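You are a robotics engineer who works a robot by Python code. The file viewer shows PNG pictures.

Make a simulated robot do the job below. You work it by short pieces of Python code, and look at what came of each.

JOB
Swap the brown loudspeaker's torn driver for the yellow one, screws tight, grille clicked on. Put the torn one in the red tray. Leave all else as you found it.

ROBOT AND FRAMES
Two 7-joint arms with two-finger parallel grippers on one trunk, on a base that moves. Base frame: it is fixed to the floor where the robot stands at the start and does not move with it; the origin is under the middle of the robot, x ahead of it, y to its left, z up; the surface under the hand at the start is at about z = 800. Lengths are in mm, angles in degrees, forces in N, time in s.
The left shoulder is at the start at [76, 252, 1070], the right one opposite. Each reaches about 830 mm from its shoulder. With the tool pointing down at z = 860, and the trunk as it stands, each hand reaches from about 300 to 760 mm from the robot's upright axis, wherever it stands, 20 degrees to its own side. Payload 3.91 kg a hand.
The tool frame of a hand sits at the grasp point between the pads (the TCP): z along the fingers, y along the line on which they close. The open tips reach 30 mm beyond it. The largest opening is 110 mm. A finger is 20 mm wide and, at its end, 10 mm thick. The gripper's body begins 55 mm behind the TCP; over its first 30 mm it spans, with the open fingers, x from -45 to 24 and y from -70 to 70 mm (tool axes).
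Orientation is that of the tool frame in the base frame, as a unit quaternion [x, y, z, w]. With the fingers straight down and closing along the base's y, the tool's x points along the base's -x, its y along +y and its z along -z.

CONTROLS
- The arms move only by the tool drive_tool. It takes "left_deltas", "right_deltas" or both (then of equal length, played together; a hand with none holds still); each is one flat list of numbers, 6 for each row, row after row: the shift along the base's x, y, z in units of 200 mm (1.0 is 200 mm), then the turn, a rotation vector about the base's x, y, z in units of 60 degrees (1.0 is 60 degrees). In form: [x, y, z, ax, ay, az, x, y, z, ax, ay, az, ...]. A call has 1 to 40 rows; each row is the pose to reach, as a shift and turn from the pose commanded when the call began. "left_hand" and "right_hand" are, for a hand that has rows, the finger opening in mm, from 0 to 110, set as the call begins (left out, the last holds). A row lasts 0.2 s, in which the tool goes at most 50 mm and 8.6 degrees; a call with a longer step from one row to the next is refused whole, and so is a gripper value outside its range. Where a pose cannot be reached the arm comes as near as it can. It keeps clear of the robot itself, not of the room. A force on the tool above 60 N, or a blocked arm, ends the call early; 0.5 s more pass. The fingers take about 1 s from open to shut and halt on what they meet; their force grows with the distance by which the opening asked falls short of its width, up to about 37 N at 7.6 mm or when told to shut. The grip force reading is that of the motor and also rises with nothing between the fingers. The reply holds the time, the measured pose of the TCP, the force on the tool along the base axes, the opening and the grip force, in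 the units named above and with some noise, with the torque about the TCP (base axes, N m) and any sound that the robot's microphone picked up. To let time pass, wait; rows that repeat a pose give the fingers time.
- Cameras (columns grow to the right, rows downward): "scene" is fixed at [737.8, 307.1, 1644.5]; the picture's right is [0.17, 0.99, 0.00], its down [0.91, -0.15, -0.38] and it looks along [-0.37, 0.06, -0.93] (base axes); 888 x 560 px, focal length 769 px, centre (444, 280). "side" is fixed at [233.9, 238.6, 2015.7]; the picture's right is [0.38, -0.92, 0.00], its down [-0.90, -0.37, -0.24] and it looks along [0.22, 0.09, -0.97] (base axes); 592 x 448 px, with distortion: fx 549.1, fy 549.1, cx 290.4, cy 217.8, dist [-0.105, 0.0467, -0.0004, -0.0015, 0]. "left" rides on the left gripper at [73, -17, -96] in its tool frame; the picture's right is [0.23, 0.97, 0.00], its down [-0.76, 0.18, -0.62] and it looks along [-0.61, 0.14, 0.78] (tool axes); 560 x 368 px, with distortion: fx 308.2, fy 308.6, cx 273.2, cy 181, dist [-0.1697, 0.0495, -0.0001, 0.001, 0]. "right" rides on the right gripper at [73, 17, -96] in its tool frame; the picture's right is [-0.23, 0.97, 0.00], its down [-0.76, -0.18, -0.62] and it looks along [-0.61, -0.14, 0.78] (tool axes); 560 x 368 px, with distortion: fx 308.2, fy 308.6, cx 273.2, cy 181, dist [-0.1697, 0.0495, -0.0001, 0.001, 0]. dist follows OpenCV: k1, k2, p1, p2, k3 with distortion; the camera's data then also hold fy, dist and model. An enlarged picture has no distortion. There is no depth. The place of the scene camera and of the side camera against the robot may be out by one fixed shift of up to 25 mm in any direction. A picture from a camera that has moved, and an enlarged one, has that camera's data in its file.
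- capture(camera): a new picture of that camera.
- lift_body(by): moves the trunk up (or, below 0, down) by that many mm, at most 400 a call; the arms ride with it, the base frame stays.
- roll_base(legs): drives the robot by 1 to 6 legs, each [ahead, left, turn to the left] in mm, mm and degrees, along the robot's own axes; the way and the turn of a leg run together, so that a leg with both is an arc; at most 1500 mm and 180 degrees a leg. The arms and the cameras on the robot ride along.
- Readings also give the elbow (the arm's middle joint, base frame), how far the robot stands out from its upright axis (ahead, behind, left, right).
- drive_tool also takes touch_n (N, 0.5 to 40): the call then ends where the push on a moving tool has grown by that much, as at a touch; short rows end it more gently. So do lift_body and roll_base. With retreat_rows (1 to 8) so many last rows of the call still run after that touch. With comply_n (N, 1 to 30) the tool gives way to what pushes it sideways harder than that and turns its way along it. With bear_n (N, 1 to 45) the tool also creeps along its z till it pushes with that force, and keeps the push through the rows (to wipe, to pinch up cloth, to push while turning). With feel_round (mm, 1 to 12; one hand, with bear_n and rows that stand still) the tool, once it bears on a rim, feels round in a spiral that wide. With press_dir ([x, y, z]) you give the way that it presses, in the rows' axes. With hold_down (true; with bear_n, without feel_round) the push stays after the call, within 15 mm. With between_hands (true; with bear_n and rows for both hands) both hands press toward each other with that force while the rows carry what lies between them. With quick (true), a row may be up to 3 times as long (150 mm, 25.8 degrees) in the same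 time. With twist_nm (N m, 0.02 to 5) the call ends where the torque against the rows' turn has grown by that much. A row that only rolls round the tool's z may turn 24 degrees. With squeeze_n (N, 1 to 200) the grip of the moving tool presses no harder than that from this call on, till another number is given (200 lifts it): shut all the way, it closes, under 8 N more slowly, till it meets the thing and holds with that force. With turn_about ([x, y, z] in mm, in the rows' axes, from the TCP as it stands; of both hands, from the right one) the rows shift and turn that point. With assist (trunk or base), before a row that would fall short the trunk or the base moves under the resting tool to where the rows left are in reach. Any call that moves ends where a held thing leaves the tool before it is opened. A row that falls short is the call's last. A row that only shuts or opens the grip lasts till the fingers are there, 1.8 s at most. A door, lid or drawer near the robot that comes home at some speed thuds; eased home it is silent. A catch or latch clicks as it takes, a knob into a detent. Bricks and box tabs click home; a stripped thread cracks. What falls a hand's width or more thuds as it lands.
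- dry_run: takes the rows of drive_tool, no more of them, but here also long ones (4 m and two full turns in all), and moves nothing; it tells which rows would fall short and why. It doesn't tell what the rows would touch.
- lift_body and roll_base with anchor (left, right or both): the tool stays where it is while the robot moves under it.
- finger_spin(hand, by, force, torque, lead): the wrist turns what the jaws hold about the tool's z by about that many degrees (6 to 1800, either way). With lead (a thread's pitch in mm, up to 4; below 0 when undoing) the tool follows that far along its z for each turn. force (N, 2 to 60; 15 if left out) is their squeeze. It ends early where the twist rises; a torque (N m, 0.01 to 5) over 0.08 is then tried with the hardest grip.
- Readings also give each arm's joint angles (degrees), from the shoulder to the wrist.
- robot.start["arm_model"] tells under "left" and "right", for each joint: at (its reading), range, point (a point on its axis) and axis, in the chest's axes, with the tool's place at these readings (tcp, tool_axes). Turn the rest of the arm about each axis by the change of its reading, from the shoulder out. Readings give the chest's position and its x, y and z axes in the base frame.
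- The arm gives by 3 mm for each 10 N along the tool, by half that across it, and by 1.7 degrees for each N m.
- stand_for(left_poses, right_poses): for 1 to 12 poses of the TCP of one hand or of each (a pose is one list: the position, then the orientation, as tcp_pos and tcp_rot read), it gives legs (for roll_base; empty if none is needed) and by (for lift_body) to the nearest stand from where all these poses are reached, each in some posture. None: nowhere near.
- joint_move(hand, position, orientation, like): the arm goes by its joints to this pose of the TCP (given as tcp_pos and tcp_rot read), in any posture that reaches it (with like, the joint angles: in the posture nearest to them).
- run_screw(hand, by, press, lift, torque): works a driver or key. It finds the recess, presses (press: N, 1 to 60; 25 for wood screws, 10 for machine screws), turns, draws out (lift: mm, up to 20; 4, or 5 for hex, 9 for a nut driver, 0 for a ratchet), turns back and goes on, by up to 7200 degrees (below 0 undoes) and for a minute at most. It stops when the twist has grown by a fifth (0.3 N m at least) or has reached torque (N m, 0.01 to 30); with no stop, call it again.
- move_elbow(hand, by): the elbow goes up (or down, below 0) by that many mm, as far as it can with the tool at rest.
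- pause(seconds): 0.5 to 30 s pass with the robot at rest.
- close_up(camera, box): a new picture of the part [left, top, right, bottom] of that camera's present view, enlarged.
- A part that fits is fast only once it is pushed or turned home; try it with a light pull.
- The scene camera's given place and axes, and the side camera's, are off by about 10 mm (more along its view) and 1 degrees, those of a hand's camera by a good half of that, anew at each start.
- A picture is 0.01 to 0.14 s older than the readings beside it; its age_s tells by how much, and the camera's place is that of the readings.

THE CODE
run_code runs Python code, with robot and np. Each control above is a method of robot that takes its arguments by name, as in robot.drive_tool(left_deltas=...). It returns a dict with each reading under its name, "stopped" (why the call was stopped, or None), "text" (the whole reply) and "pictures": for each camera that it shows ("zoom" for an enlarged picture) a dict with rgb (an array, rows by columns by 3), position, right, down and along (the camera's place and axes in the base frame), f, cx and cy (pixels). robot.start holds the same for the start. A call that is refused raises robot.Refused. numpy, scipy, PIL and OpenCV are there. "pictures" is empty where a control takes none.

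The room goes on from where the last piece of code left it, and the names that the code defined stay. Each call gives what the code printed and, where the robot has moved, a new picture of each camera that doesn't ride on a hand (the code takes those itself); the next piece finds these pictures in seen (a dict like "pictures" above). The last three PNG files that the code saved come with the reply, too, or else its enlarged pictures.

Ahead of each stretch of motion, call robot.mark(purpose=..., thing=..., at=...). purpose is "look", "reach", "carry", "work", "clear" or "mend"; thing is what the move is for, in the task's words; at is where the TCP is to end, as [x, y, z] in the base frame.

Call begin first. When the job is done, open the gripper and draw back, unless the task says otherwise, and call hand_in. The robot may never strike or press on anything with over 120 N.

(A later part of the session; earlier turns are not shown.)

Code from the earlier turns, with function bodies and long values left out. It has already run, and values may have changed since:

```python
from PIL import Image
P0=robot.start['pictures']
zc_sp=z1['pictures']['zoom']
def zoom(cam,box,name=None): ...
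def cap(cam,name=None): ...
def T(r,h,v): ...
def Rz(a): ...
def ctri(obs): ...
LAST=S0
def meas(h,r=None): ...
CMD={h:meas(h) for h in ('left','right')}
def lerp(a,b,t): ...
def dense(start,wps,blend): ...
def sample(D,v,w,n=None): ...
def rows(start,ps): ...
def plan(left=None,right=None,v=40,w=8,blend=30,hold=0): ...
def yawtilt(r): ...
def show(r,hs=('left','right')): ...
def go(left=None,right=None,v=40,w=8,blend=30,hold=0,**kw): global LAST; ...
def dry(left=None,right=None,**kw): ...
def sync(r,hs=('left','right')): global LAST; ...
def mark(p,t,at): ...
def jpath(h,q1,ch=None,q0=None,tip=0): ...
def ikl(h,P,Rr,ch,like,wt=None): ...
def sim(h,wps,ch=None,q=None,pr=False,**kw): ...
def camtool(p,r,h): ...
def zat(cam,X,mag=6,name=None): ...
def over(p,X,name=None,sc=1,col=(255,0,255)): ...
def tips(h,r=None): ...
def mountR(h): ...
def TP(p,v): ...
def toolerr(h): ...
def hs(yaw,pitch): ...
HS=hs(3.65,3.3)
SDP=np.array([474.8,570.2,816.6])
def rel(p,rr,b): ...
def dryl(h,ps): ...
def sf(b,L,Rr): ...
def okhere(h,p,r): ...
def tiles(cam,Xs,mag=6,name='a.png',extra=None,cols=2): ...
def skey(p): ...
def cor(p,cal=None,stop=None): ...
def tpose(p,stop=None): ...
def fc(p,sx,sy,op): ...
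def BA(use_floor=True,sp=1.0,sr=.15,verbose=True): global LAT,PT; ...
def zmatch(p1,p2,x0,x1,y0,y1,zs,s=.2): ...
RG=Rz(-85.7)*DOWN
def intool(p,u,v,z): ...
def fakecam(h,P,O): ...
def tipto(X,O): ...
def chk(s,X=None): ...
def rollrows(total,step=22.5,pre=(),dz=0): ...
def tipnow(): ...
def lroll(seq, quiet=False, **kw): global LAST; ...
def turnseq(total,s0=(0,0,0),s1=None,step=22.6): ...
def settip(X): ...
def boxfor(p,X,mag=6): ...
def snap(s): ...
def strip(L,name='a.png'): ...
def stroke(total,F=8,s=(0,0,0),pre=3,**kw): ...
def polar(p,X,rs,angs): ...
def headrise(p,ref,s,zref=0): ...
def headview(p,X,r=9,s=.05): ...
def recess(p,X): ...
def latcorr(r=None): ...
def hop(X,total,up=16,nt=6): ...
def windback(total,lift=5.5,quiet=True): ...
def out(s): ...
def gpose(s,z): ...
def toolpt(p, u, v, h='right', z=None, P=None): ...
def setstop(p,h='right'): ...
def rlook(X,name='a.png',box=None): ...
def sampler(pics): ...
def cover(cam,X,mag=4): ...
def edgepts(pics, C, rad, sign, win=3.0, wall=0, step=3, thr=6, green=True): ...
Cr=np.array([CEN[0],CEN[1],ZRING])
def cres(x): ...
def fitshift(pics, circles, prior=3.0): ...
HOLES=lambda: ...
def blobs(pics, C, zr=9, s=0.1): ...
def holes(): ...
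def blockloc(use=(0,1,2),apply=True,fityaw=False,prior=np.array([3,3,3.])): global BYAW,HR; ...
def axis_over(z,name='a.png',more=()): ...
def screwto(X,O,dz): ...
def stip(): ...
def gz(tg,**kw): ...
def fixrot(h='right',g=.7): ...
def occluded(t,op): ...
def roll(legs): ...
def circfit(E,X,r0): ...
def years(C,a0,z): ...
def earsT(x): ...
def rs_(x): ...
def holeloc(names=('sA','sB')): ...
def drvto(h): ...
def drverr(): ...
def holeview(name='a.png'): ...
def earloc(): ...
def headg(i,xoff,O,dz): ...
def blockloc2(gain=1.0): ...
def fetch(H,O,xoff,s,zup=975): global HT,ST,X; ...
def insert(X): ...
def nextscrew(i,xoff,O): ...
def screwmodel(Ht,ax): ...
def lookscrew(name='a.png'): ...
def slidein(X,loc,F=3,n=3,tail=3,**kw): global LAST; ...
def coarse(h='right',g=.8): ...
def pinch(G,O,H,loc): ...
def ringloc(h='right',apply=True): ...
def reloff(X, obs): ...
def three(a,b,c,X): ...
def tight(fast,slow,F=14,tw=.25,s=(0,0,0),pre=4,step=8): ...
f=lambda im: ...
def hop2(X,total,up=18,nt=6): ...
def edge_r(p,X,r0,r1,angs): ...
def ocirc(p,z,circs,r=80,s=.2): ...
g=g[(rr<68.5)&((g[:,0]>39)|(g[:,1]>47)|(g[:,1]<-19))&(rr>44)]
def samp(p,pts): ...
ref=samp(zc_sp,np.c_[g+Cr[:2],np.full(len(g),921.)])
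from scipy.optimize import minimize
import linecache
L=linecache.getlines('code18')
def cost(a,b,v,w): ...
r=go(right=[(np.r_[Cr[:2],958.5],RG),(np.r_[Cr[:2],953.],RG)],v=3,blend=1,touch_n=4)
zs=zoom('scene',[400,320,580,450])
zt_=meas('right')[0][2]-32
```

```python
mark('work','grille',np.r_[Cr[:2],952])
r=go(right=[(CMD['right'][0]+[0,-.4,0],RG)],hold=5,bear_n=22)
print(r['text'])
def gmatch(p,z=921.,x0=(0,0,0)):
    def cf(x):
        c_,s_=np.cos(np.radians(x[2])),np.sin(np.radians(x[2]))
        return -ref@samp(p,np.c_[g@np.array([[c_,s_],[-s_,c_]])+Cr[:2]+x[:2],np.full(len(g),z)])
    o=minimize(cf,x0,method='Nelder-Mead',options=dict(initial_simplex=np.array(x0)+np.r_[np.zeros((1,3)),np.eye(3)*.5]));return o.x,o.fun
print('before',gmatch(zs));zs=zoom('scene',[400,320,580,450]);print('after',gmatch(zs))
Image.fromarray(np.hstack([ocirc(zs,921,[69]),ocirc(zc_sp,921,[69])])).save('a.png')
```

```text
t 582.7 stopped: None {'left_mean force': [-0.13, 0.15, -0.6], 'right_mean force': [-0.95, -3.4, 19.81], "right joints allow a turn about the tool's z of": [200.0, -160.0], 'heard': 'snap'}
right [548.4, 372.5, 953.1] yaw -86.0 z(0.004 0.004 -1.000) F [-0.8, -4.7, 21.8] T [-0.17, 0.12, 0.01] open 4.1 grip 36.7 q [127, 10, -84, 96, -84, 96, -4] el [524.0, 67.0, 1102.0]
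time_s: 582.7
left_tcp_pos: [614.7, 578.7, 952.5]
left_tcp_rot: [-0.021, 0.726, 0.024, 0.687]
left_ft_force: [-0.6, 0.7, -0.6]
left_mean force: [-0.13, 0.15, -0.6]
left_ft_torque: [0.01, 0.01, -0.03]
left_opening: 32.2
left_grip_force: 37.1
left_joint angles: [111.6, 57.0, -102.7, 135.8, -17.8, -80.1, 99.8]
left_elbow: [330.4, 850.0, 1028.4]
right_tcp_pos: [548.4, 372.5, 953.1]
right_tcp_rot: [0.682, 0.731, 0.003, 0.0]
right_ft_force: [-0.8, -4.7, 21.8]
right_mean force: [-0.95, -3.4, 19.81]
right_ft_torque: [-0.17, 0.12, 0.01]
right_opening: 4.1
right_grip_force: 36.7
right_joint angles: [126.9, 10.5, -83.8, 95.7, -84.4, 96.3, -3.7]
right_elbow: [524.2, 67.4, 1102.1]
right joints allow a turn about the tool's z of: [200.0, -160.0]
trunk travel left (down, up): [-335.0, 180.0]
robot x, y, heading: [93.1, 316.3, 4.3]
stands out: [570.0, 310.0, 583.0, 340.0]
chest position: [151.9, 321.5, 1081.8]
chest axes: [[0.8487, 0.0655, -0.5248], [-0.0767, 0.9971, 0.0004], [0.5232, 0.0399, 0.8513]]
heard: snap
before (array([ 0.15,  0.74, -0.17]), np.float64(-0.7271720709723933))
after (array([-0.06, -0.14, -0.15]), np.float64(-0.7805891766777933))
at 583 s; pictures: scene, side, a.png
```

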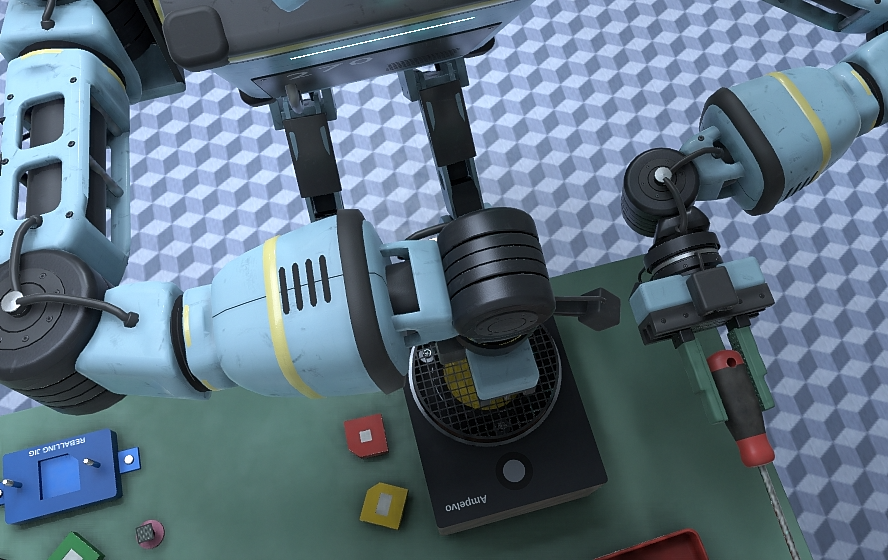

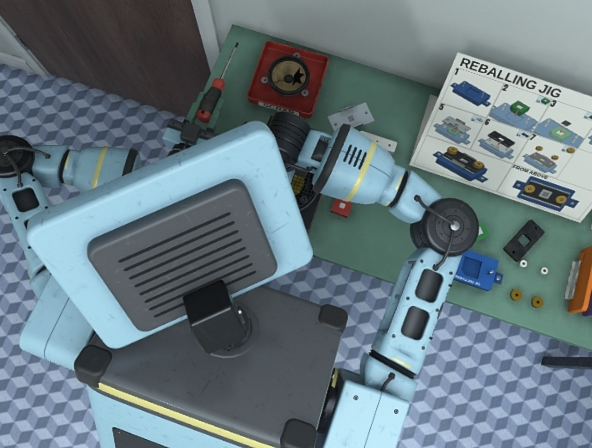

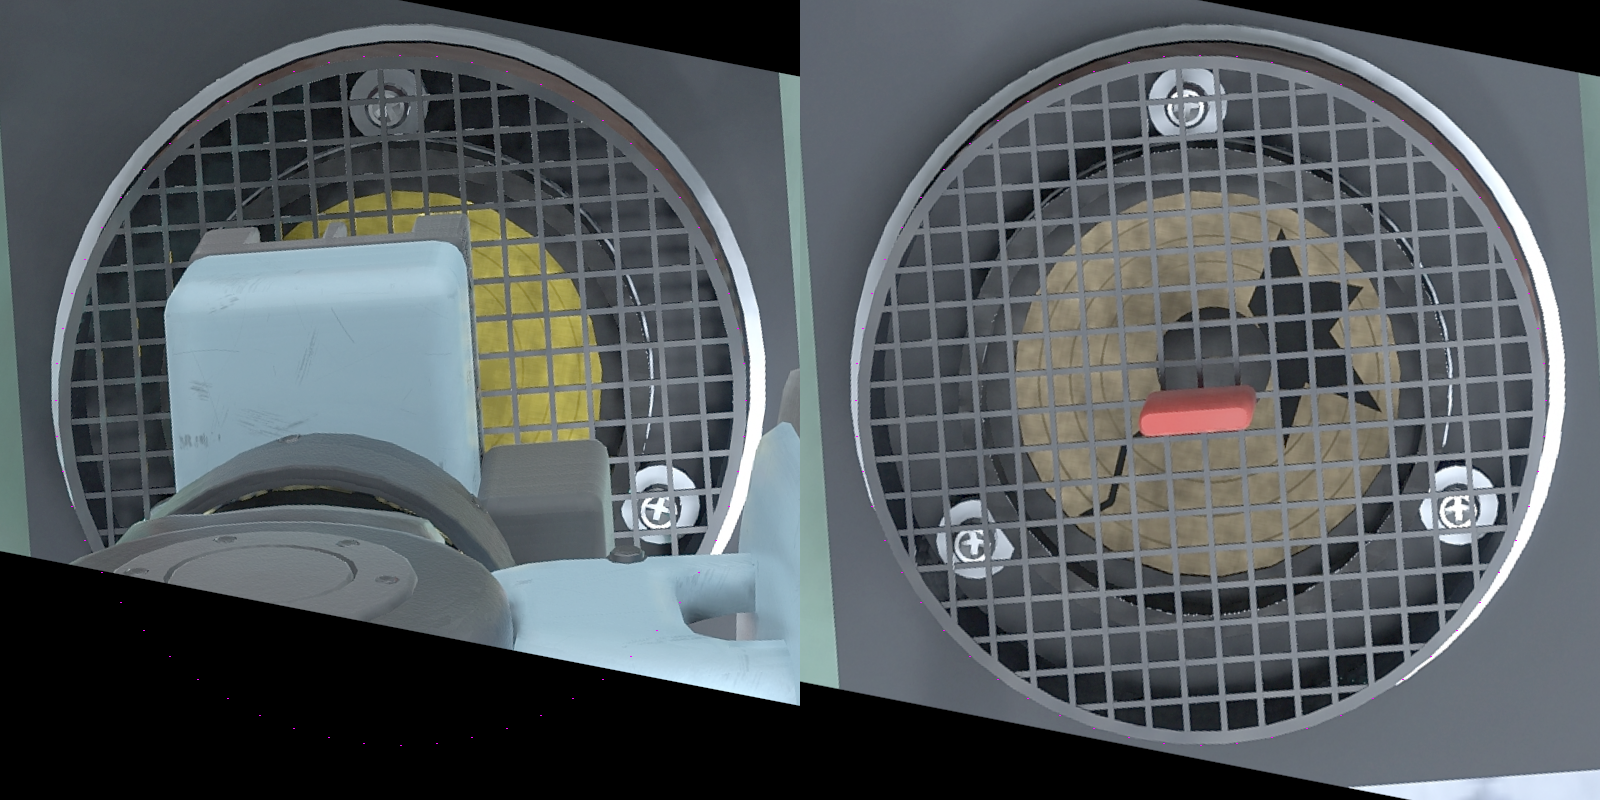

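```python
F0=r['right_ft_force'][2]
def rshift(d,n=2,**kw):
    global LAST
    d=np.array(d,float);rows_=[float(x) for t in list(np.arange(1,n+1)/n)+[1] for x in np.r_[d*t/200,0,0,0]]
    r=robot.drive_tool(right_deltas=rows_,**kw);LAST=r;show(r,['right']);return r
r=rshift([0,-.5,8.0],3)
F1=r['right_ft_force'][2];k=8.0/(F0-F1);print(k)
if F1>-3.5 and not r.get('heard'):
    r=rshift([0,0,min(3.5,(F1+4.5)*min(k,.42))],2)
print(gmatch(zoom('scene',[400,320,580,450])))
```

```text
t 583.6 stopped: None {"right joints allow a turn about the tool's z of": [180.0, -160.0]}
right [548.4, 372.5, 953.1] yaw -86.2 z(0.003 0.006 -1.000) F [-2.8, 0.1, 3.7] T [-0.03, 0.07, -0.03] open 4.1 grip 37.1 q [127, 11, -84, 96, -84, 96, -4] el [522.0, 67.0, 1101.0]
0.4419889502762431
t 584.3 stopped: None {"right joints allow a turn about the tool's z of": [180.0, -160.0]}
right [548.5, 372.5, 953.1] yaw -86.2 z(-0.000 0.006 -1.000) F [-2.9, -1.3, -5.2] T [0.13, 0.01, 0.0] open 4.1 grip 36.4 q [127, 10, -84, 96, -84, 96, -4] el [523.0, 68.0, 1104.0]
(array([-0.06, -0.14, -0.15]), np.float64(-0.7805898719603236))
at 584 s; pictures: scene, side, 1736_zoom.png
```

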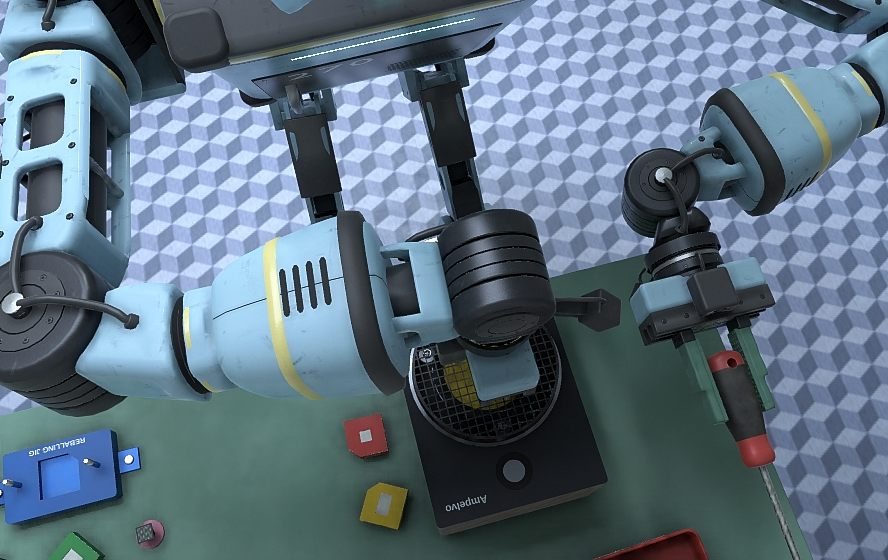

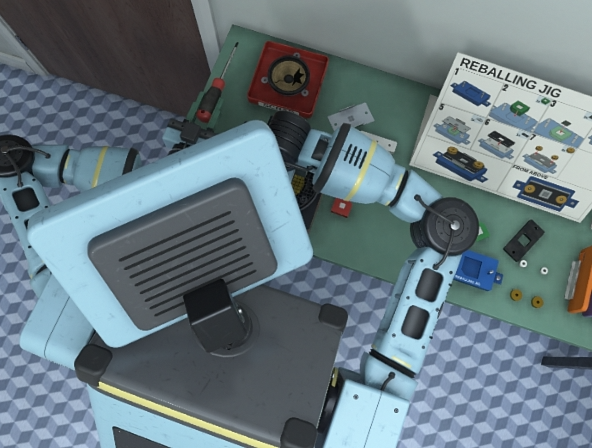

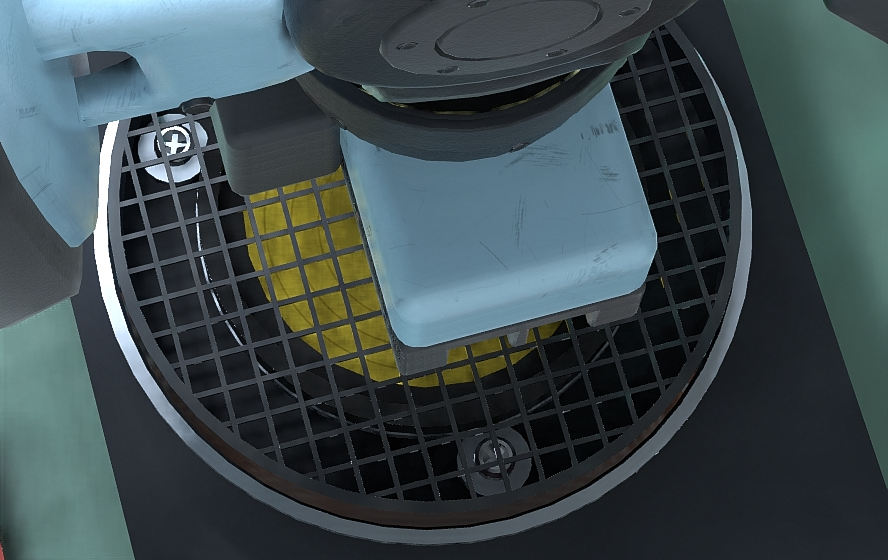

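```python
CMD['right']=(meas('right')[0]+[0,0,2],RG);P=CMD['right'][0]
RE=np.array([520,150,1020.])
mark('clear','grille',RE)
a_,PS=plan(right=[(P+[0,0,60],RG),(RE,Rz(25)*RG)],blend=30)
r=robot.drive_tool(right_deltas=[0.]*12+a_['right_deltas'],right_hand=40);LAST=r;CMD['right']=PS['right'][-1];show(r)
zs=zoom('scene',[400,290,580,450]);print(gmatch(zs))
Image.fromarray(np.hstack([ocirc(zs,921,[]),ocirc(zc_sp,921,[])])).save('a.png')
mark('carry','screwdriver',SDP)
r=roll([[-140,0,0]])
p=cap('left');Image.fromarray(p['rgb']).resize((1120,736)).save('b.png');print(CMD['left'][0])
```

```text
t 587.8 stopped: None {"right joints allow a turn about the tool's z of": [220.0, -130.0]}
left [615.0, 579.6, 953.5] yaw -2.4 z(0.996 0.064 -0.058) F [0.1, -0.1, -0.9] T [0.0, 0.08, 0.01] open 32.2 grip 36.9 q [112, 57, -103, 136, -18, -80, 100] el [330.0, 853.0, 1030.0]
right [519.2, 151.6, 1019.1] yaw -60.9 z(0.001 0.009 -1.000) F [-0.1, 0.4, 1.2] T [0.01, 0.0, -0.02] open 40.0 grip 0.0 q [136, 48, -80, 121, -71, 102, -39] el [440.0, -140.0, 1133.0]
(array([-0.09, -0.18, -0.15]), np.float64(-0.9452137378651497))
t 589.5 stopped: None {}
left [474.1, 569.4, 952.8] yaw 0.3 z(0.997 0.066 -0.049) F [-0.9, -0.2, -0.7] T [0.01, 0.05, 0.0] open 32.2 grip 36.5 q [112, 57, -103, 136, -18, -80, 100] el [190.0, 844.0, 1028.0]
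right [377.4, 142.1, 1019.2] yaw -60.9 z(0.002 0.008 -1.000) F [0.3, 0.1, 0.4] T [0.01, -0.01, -0.02] open 40.0 grip 0.1 q [136, 48, -80, 121, -71, 102, -39] el [300.0, -147.0, 1132.0]
[ 93.  316.3   4.3] [-47.2 306.6   4.7]
[473.33 569.82 952.23]
at 590 s; pictures: scene, side, a.png, b.png
```

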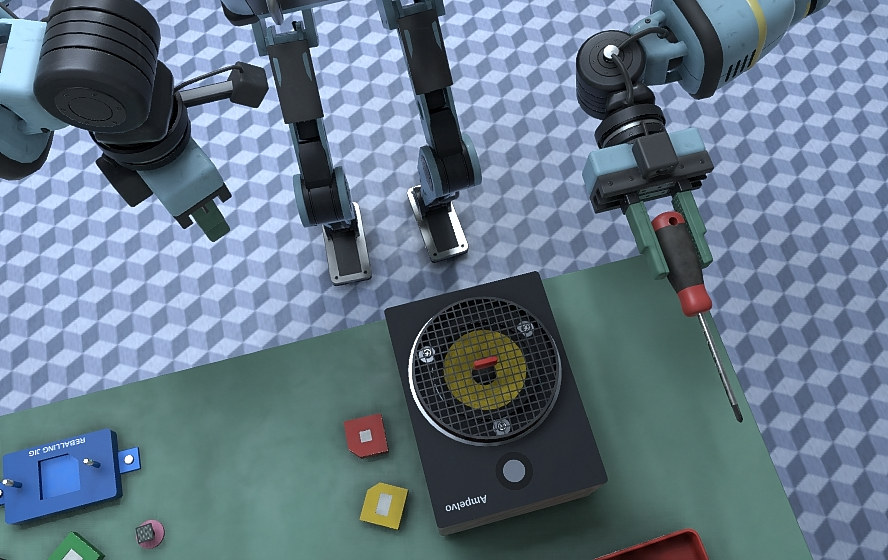

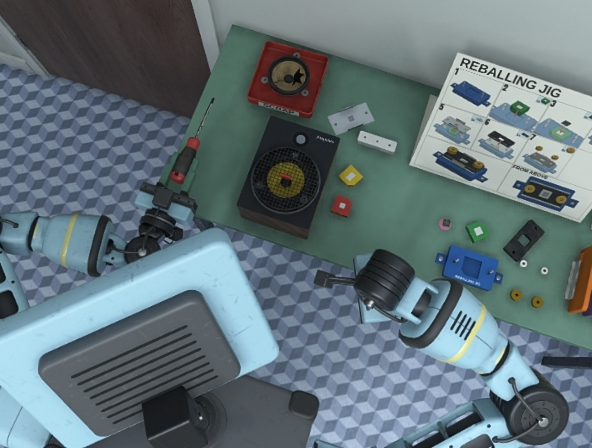

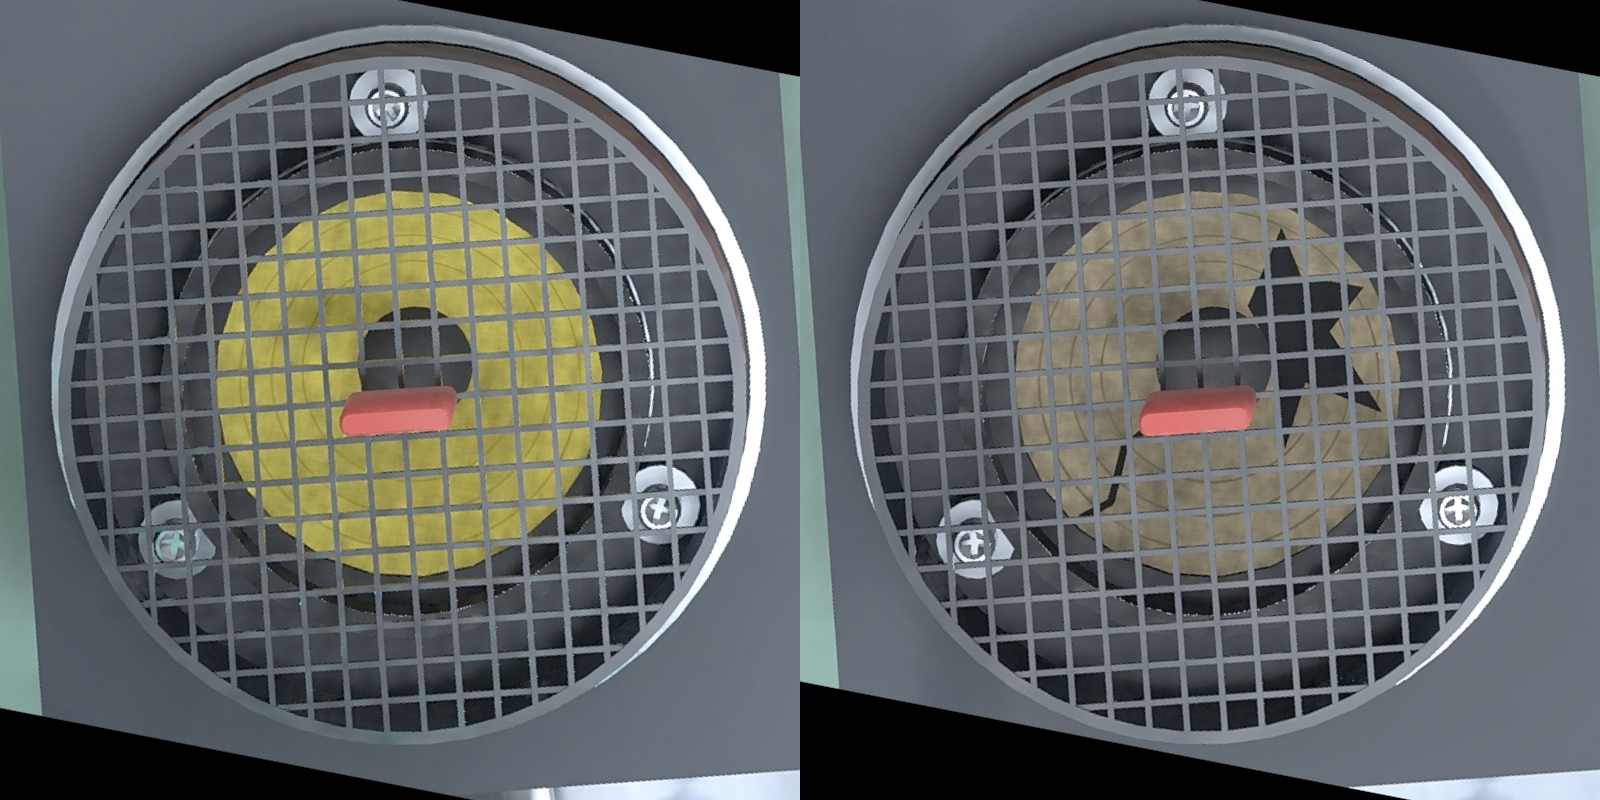

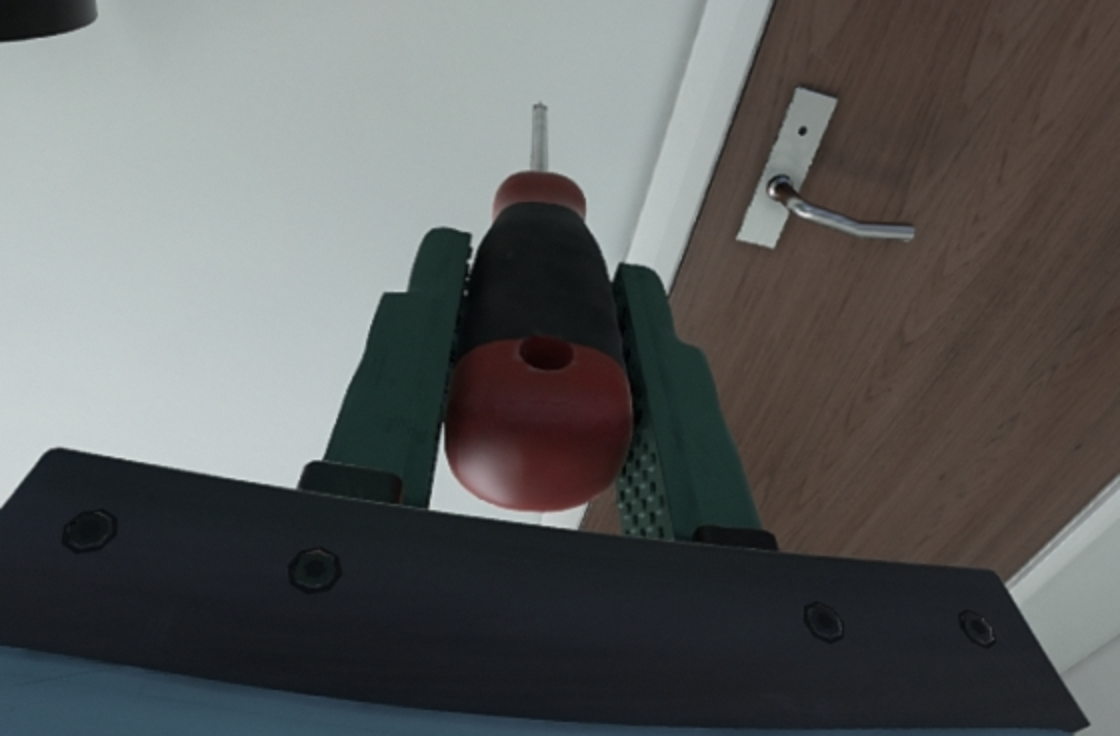

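```python
SP=SDP+[-5,-.3,0]
wp=[(SP+[0,0,9],HS)];dry(left=wp);sim('left',wp)
mark('carry','screwdriver',SP)
r=go(left=wp,v=32)
if not r['stopped']:
    coarse('left');print(CMD['left'][0])
z1=zoom('scene',[560,170,760,450]);z2=zoom('side',[140,110,260,250])
Image.fromarray(z1['rgb']).save('a.png');Image.fromarray(z2['rgb']).save('b.png');Image.fromarray(cap('left')['rgb']).save('c.png')
```

```text
rows 6 every row is in reach
  sim end [  98.   52. -110.  123.  -36.  -80.  112.] 0.0 [193. 823. 968.]
t 591.4 stopped: None {"left joints allow a turn about the tool's z of": [300.0, -180.0]}
left [469.8, 568.7, 824.1] yaw 7.0 z(0.996 0.062 -0.062) F [-0.4, -0.7, -0.4] T [0.01, 0.05, 0.0] open 32.2 grip 37.0 q [98, 51, -110, 123, -36, -80, 112] el [190.0, 821.0, 968.0]
[470.09 569.61 824.25]
at 591 s; pictures: scene, side, a.png, b.png, c.png
```

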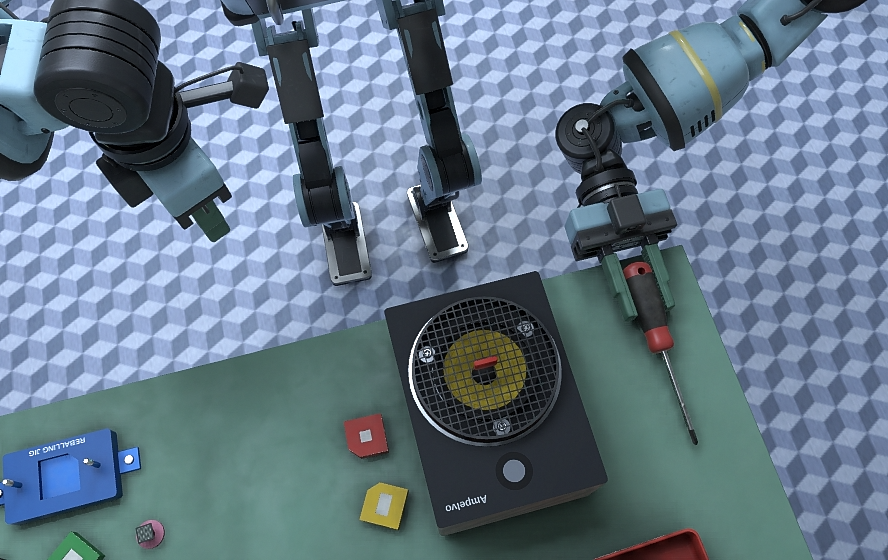

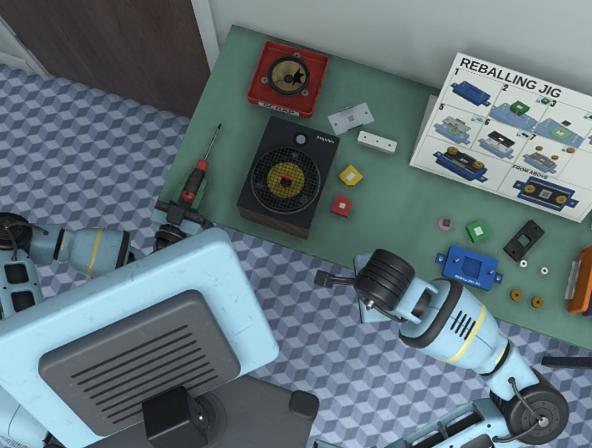

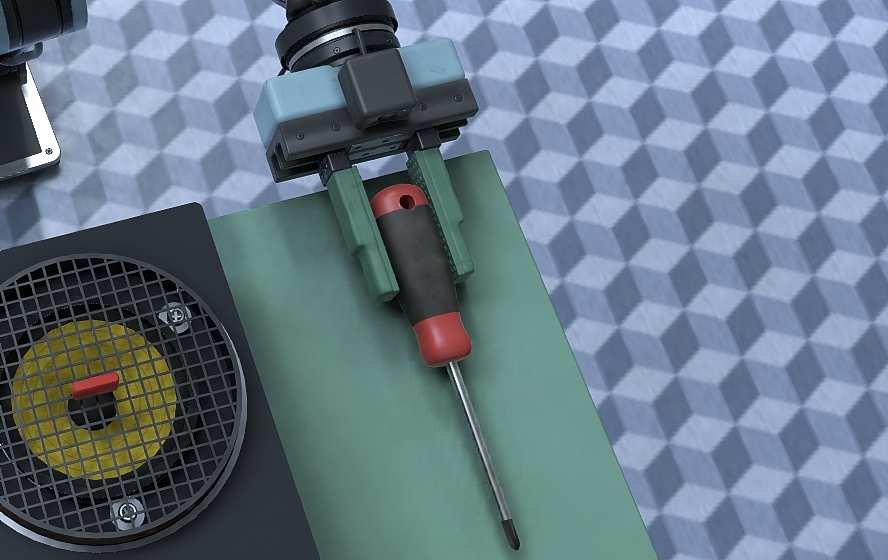

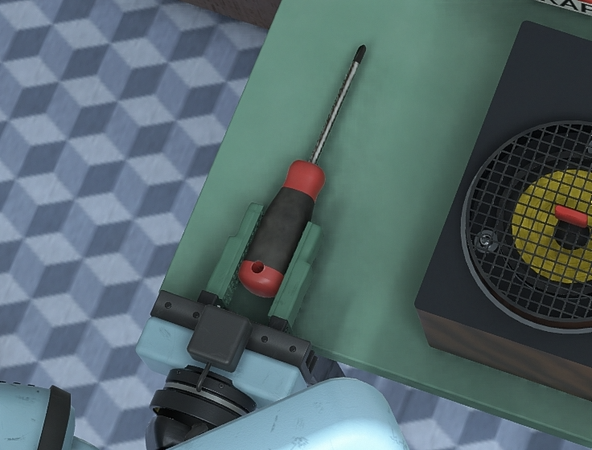

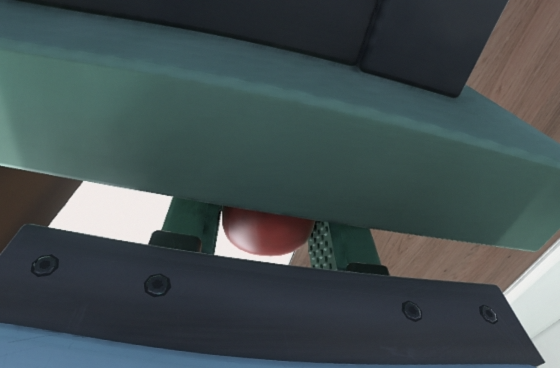

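```python
P=CMD['left'][0]
r=go(left=[(np.r_[P[:2],814.0],HS)],v=2,touch_n=2.0)
z1=zoom('scene',[560,170,760,450]);Image.fromarray(z1['rgb']).save('a.png')
```

```text
t 593.5 stopped: stopped in row 8 (left hand): the force on the tool changed by as much as was asked; the commanded pose now lies on the row's line, as far along as the tool got {"left joints allow a turn about the tool's z of": [300.0, -180.0], 'stopped in row 8 (left hand)': "the force on the tool changed by as much as was asked; the commanded pose now lies on the row's line, as far along as the tool got"}
left [469.3, 569.0, 816.0] yaw 6.2 z(0.996 0.063 -0.055) F [0.8, -0.5, 0.2] T [-0.01, -0.03, 0.02] open 32.2 grip 37.0 q [96, 51, -110, 122, -38, -80, 113] el [194.0, 820.0, 962.0]
at 594 s; pictures: scene, side, a.png
```

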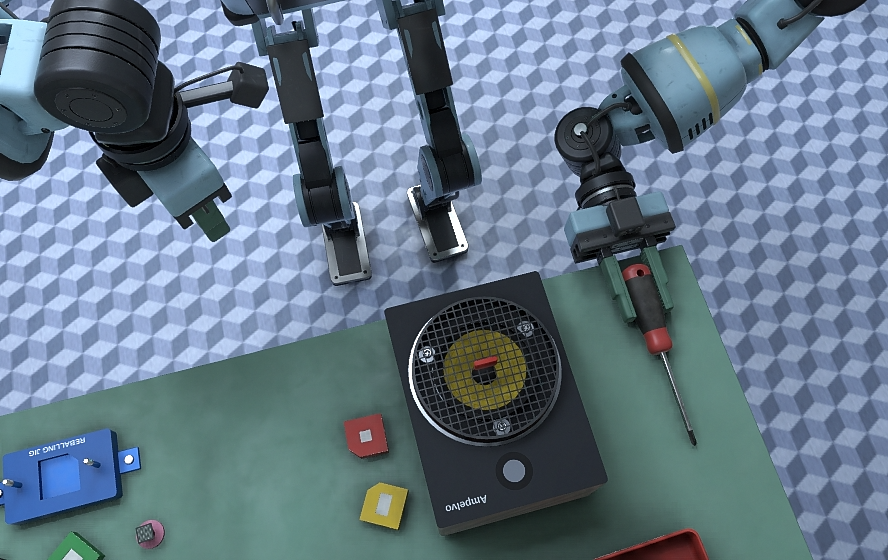

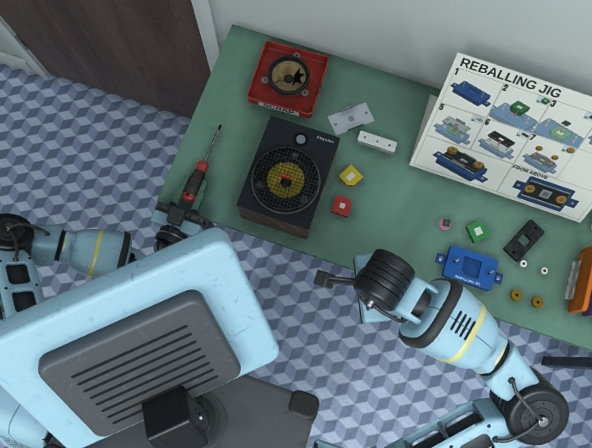

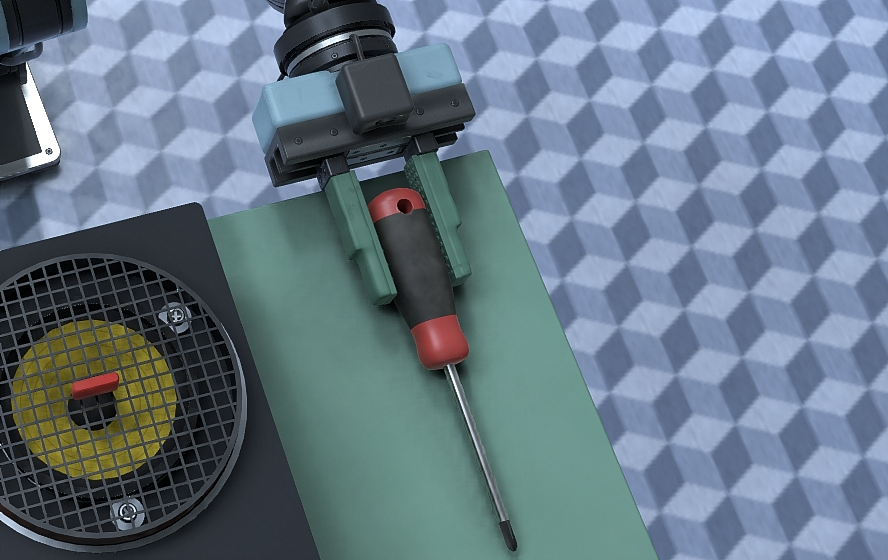

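```python
P=CMD['left'][0];LE=P+[-50,0,125]
mark('clear','screwdriver',LE)
r=go(left=[CMD['left']],left_hand=52)
z1=zoom('scene',[560,170,760,450]);Image.fromarray(z1['rgb']).save('a.png')
wp=[(P+[-10,-.6,45],HS),(LE,HS)];dry(left=wp);sim('left',wp)
```

```text
t 594.1 stopped: None {'left_mean force': [-0.09, -0.18, 0.09], 'right_mean force': [-0.26, 0.27, 0.15], "left joints allow a turn about the tool's z of": [300.0, -180.0]}
left [469.3, 569.0, 815.9] yaw 6.2 z(0.996 0.063 -0.055) F [-0.8, 0.1, 0.4] T [-0.04, -0.02, -0.04] open 52.2 grip 0.1 q [96, 51, -110, 122, -38, -80, 113] el [194.0, 820.0, 962.0]
rows 6 left hand would fall short: row 6 (row 6: joint 4 at its end (1 is at the shoulder); short by 5.0 mm and 0.0 degrees; the last pose is in reach with the trunk moved by 50.0 mm; with assist the robot looks for a place from which the rows are in reach)
  sim end [ 107.   60. -105.  144.  -24.  -86.   99.] 5.9 [ 167.  853. 1015.]
at 594 s; pictures: scene, side, a.png
```

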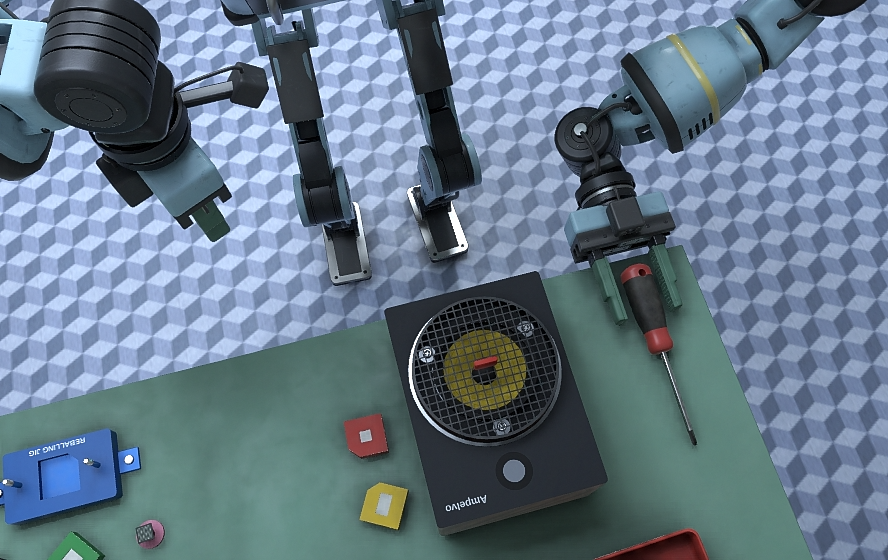

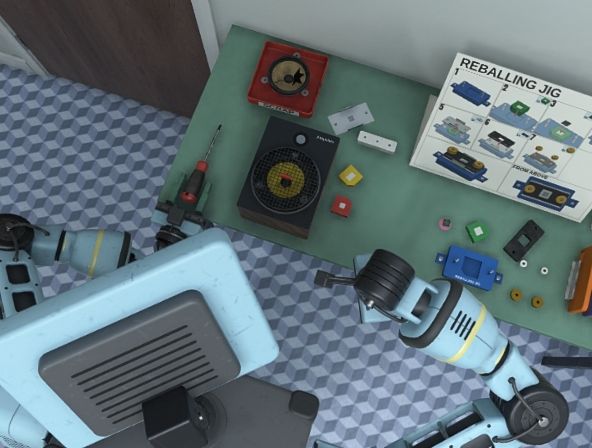

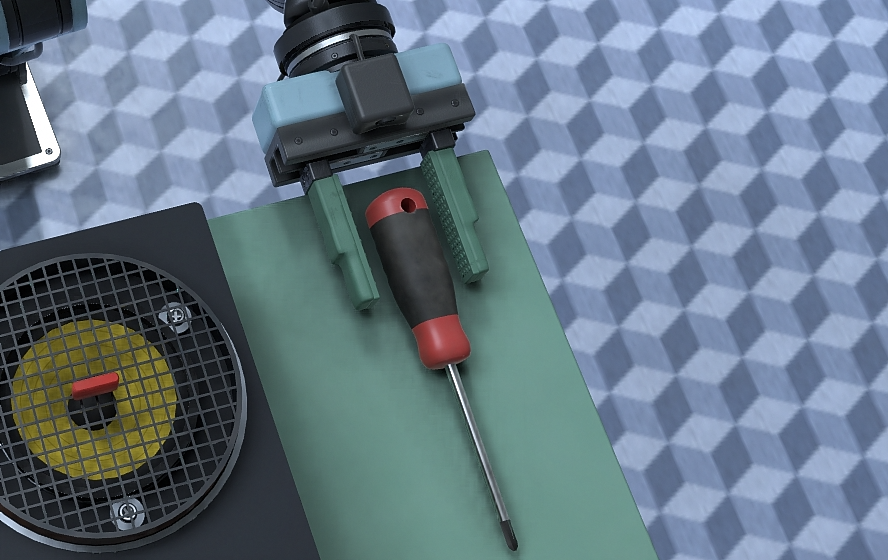

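```python
LE=P+[-22,0,125];wp=[(P+[-6,-.4,45],HS),(LE,HS)];dry(left=wp)
mark('clear','screwdriver',LE)
r=go(left=wp)
s1=cap('scene');s2=cap('side')
Image.fromarray(np.vstack([P0['scene']['rgb'],s1['rgb']])).save('a.png')
Image.fromarray(np.hstack([P0['side']['rgb'],s2['rgb']])).resize((1776,672)).save('b.png')
Image.fromarray(np.hstack([zoom('side',[225,25,425,175])['rgb'],zoom('side',[170,110,370,260])['rgb']])).save('c.png')
```

```text
rows 6 every row is in reach
t 595.8 stopped: None {"left joints allow a turn about the tool's z of": [300.0, -180.0]}
left [447.7, 570.3, 942.9] yaw 3.0 z(0.996 0.064 -0.066) F [-0.4, -0.5, 1.3] T [0.01, -0.02, 0.0] open 52.2 grip 0.0 q [108, 59, -103, 140, -20, -83, 99] el [177.0, 848.0, 1018.0]
at 596 s; pictures: scene, side, a.png, b.png, c.png
```

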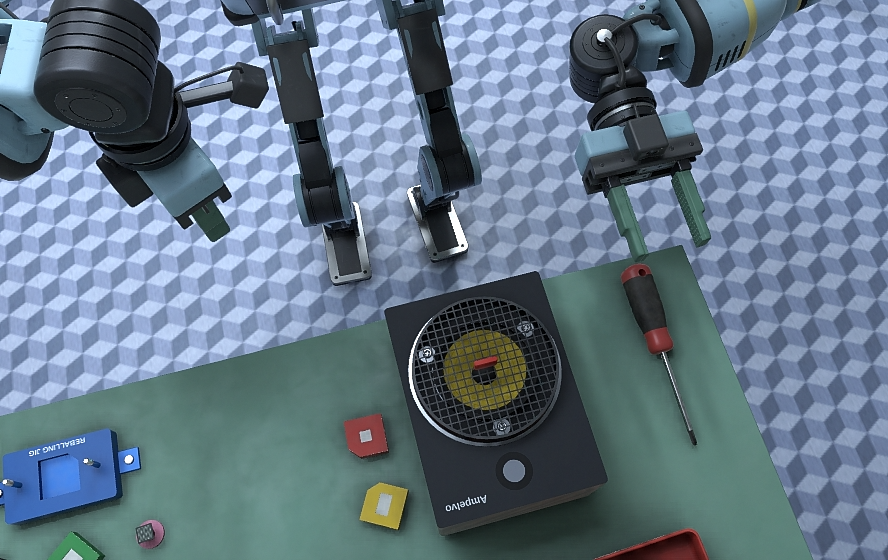

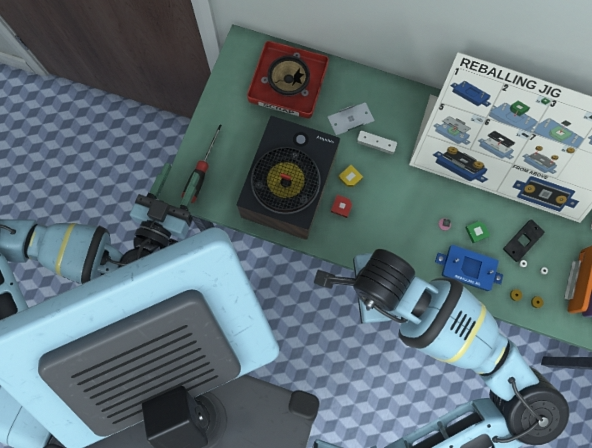

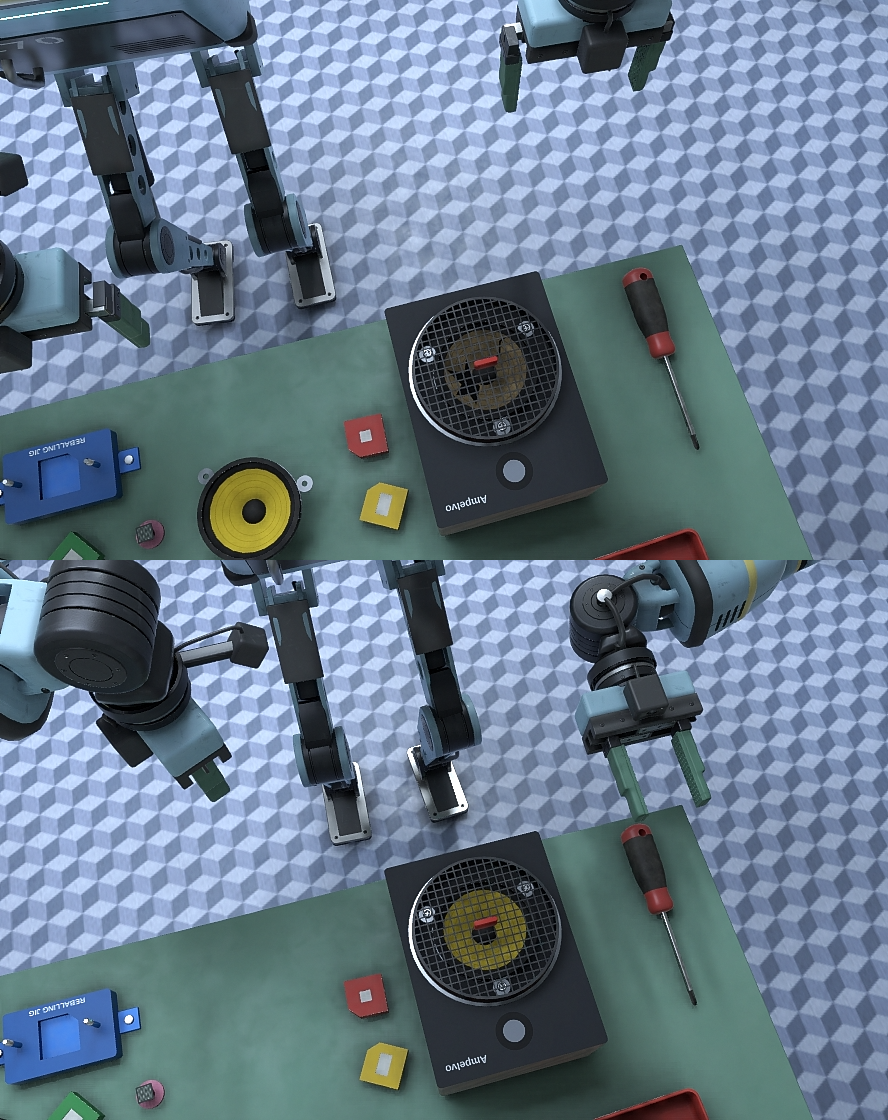

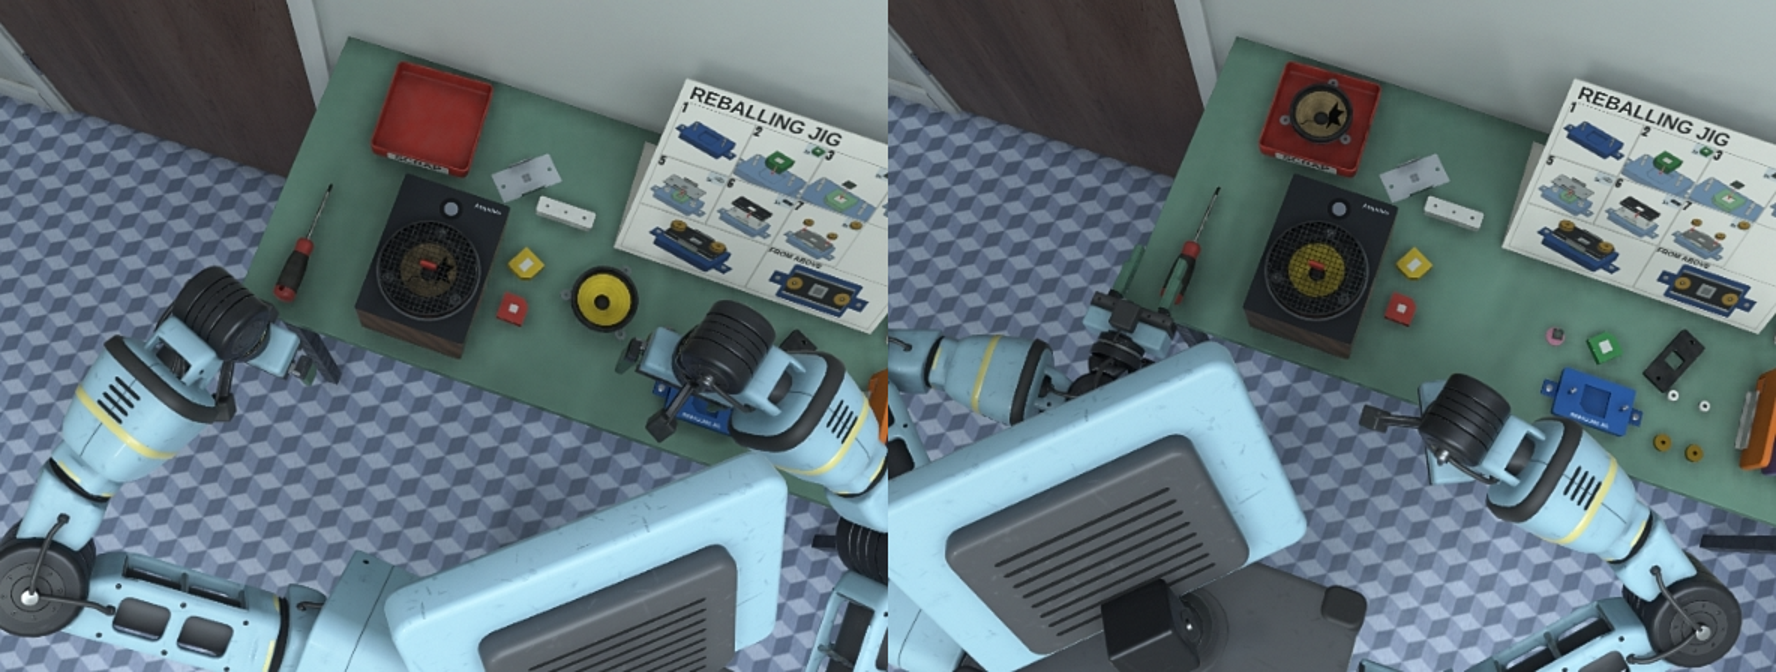

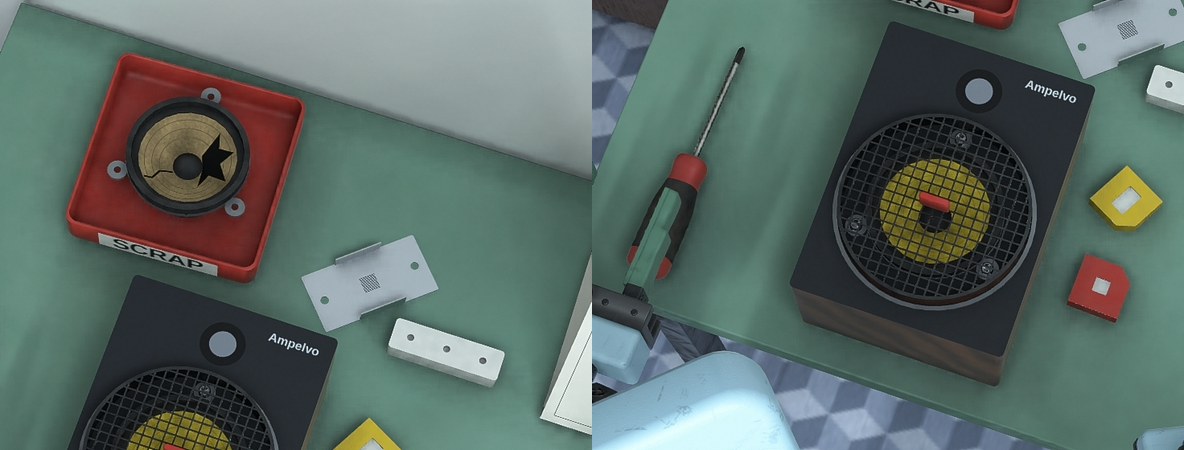

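Request:
hand_in()

```text
Handed in.
```

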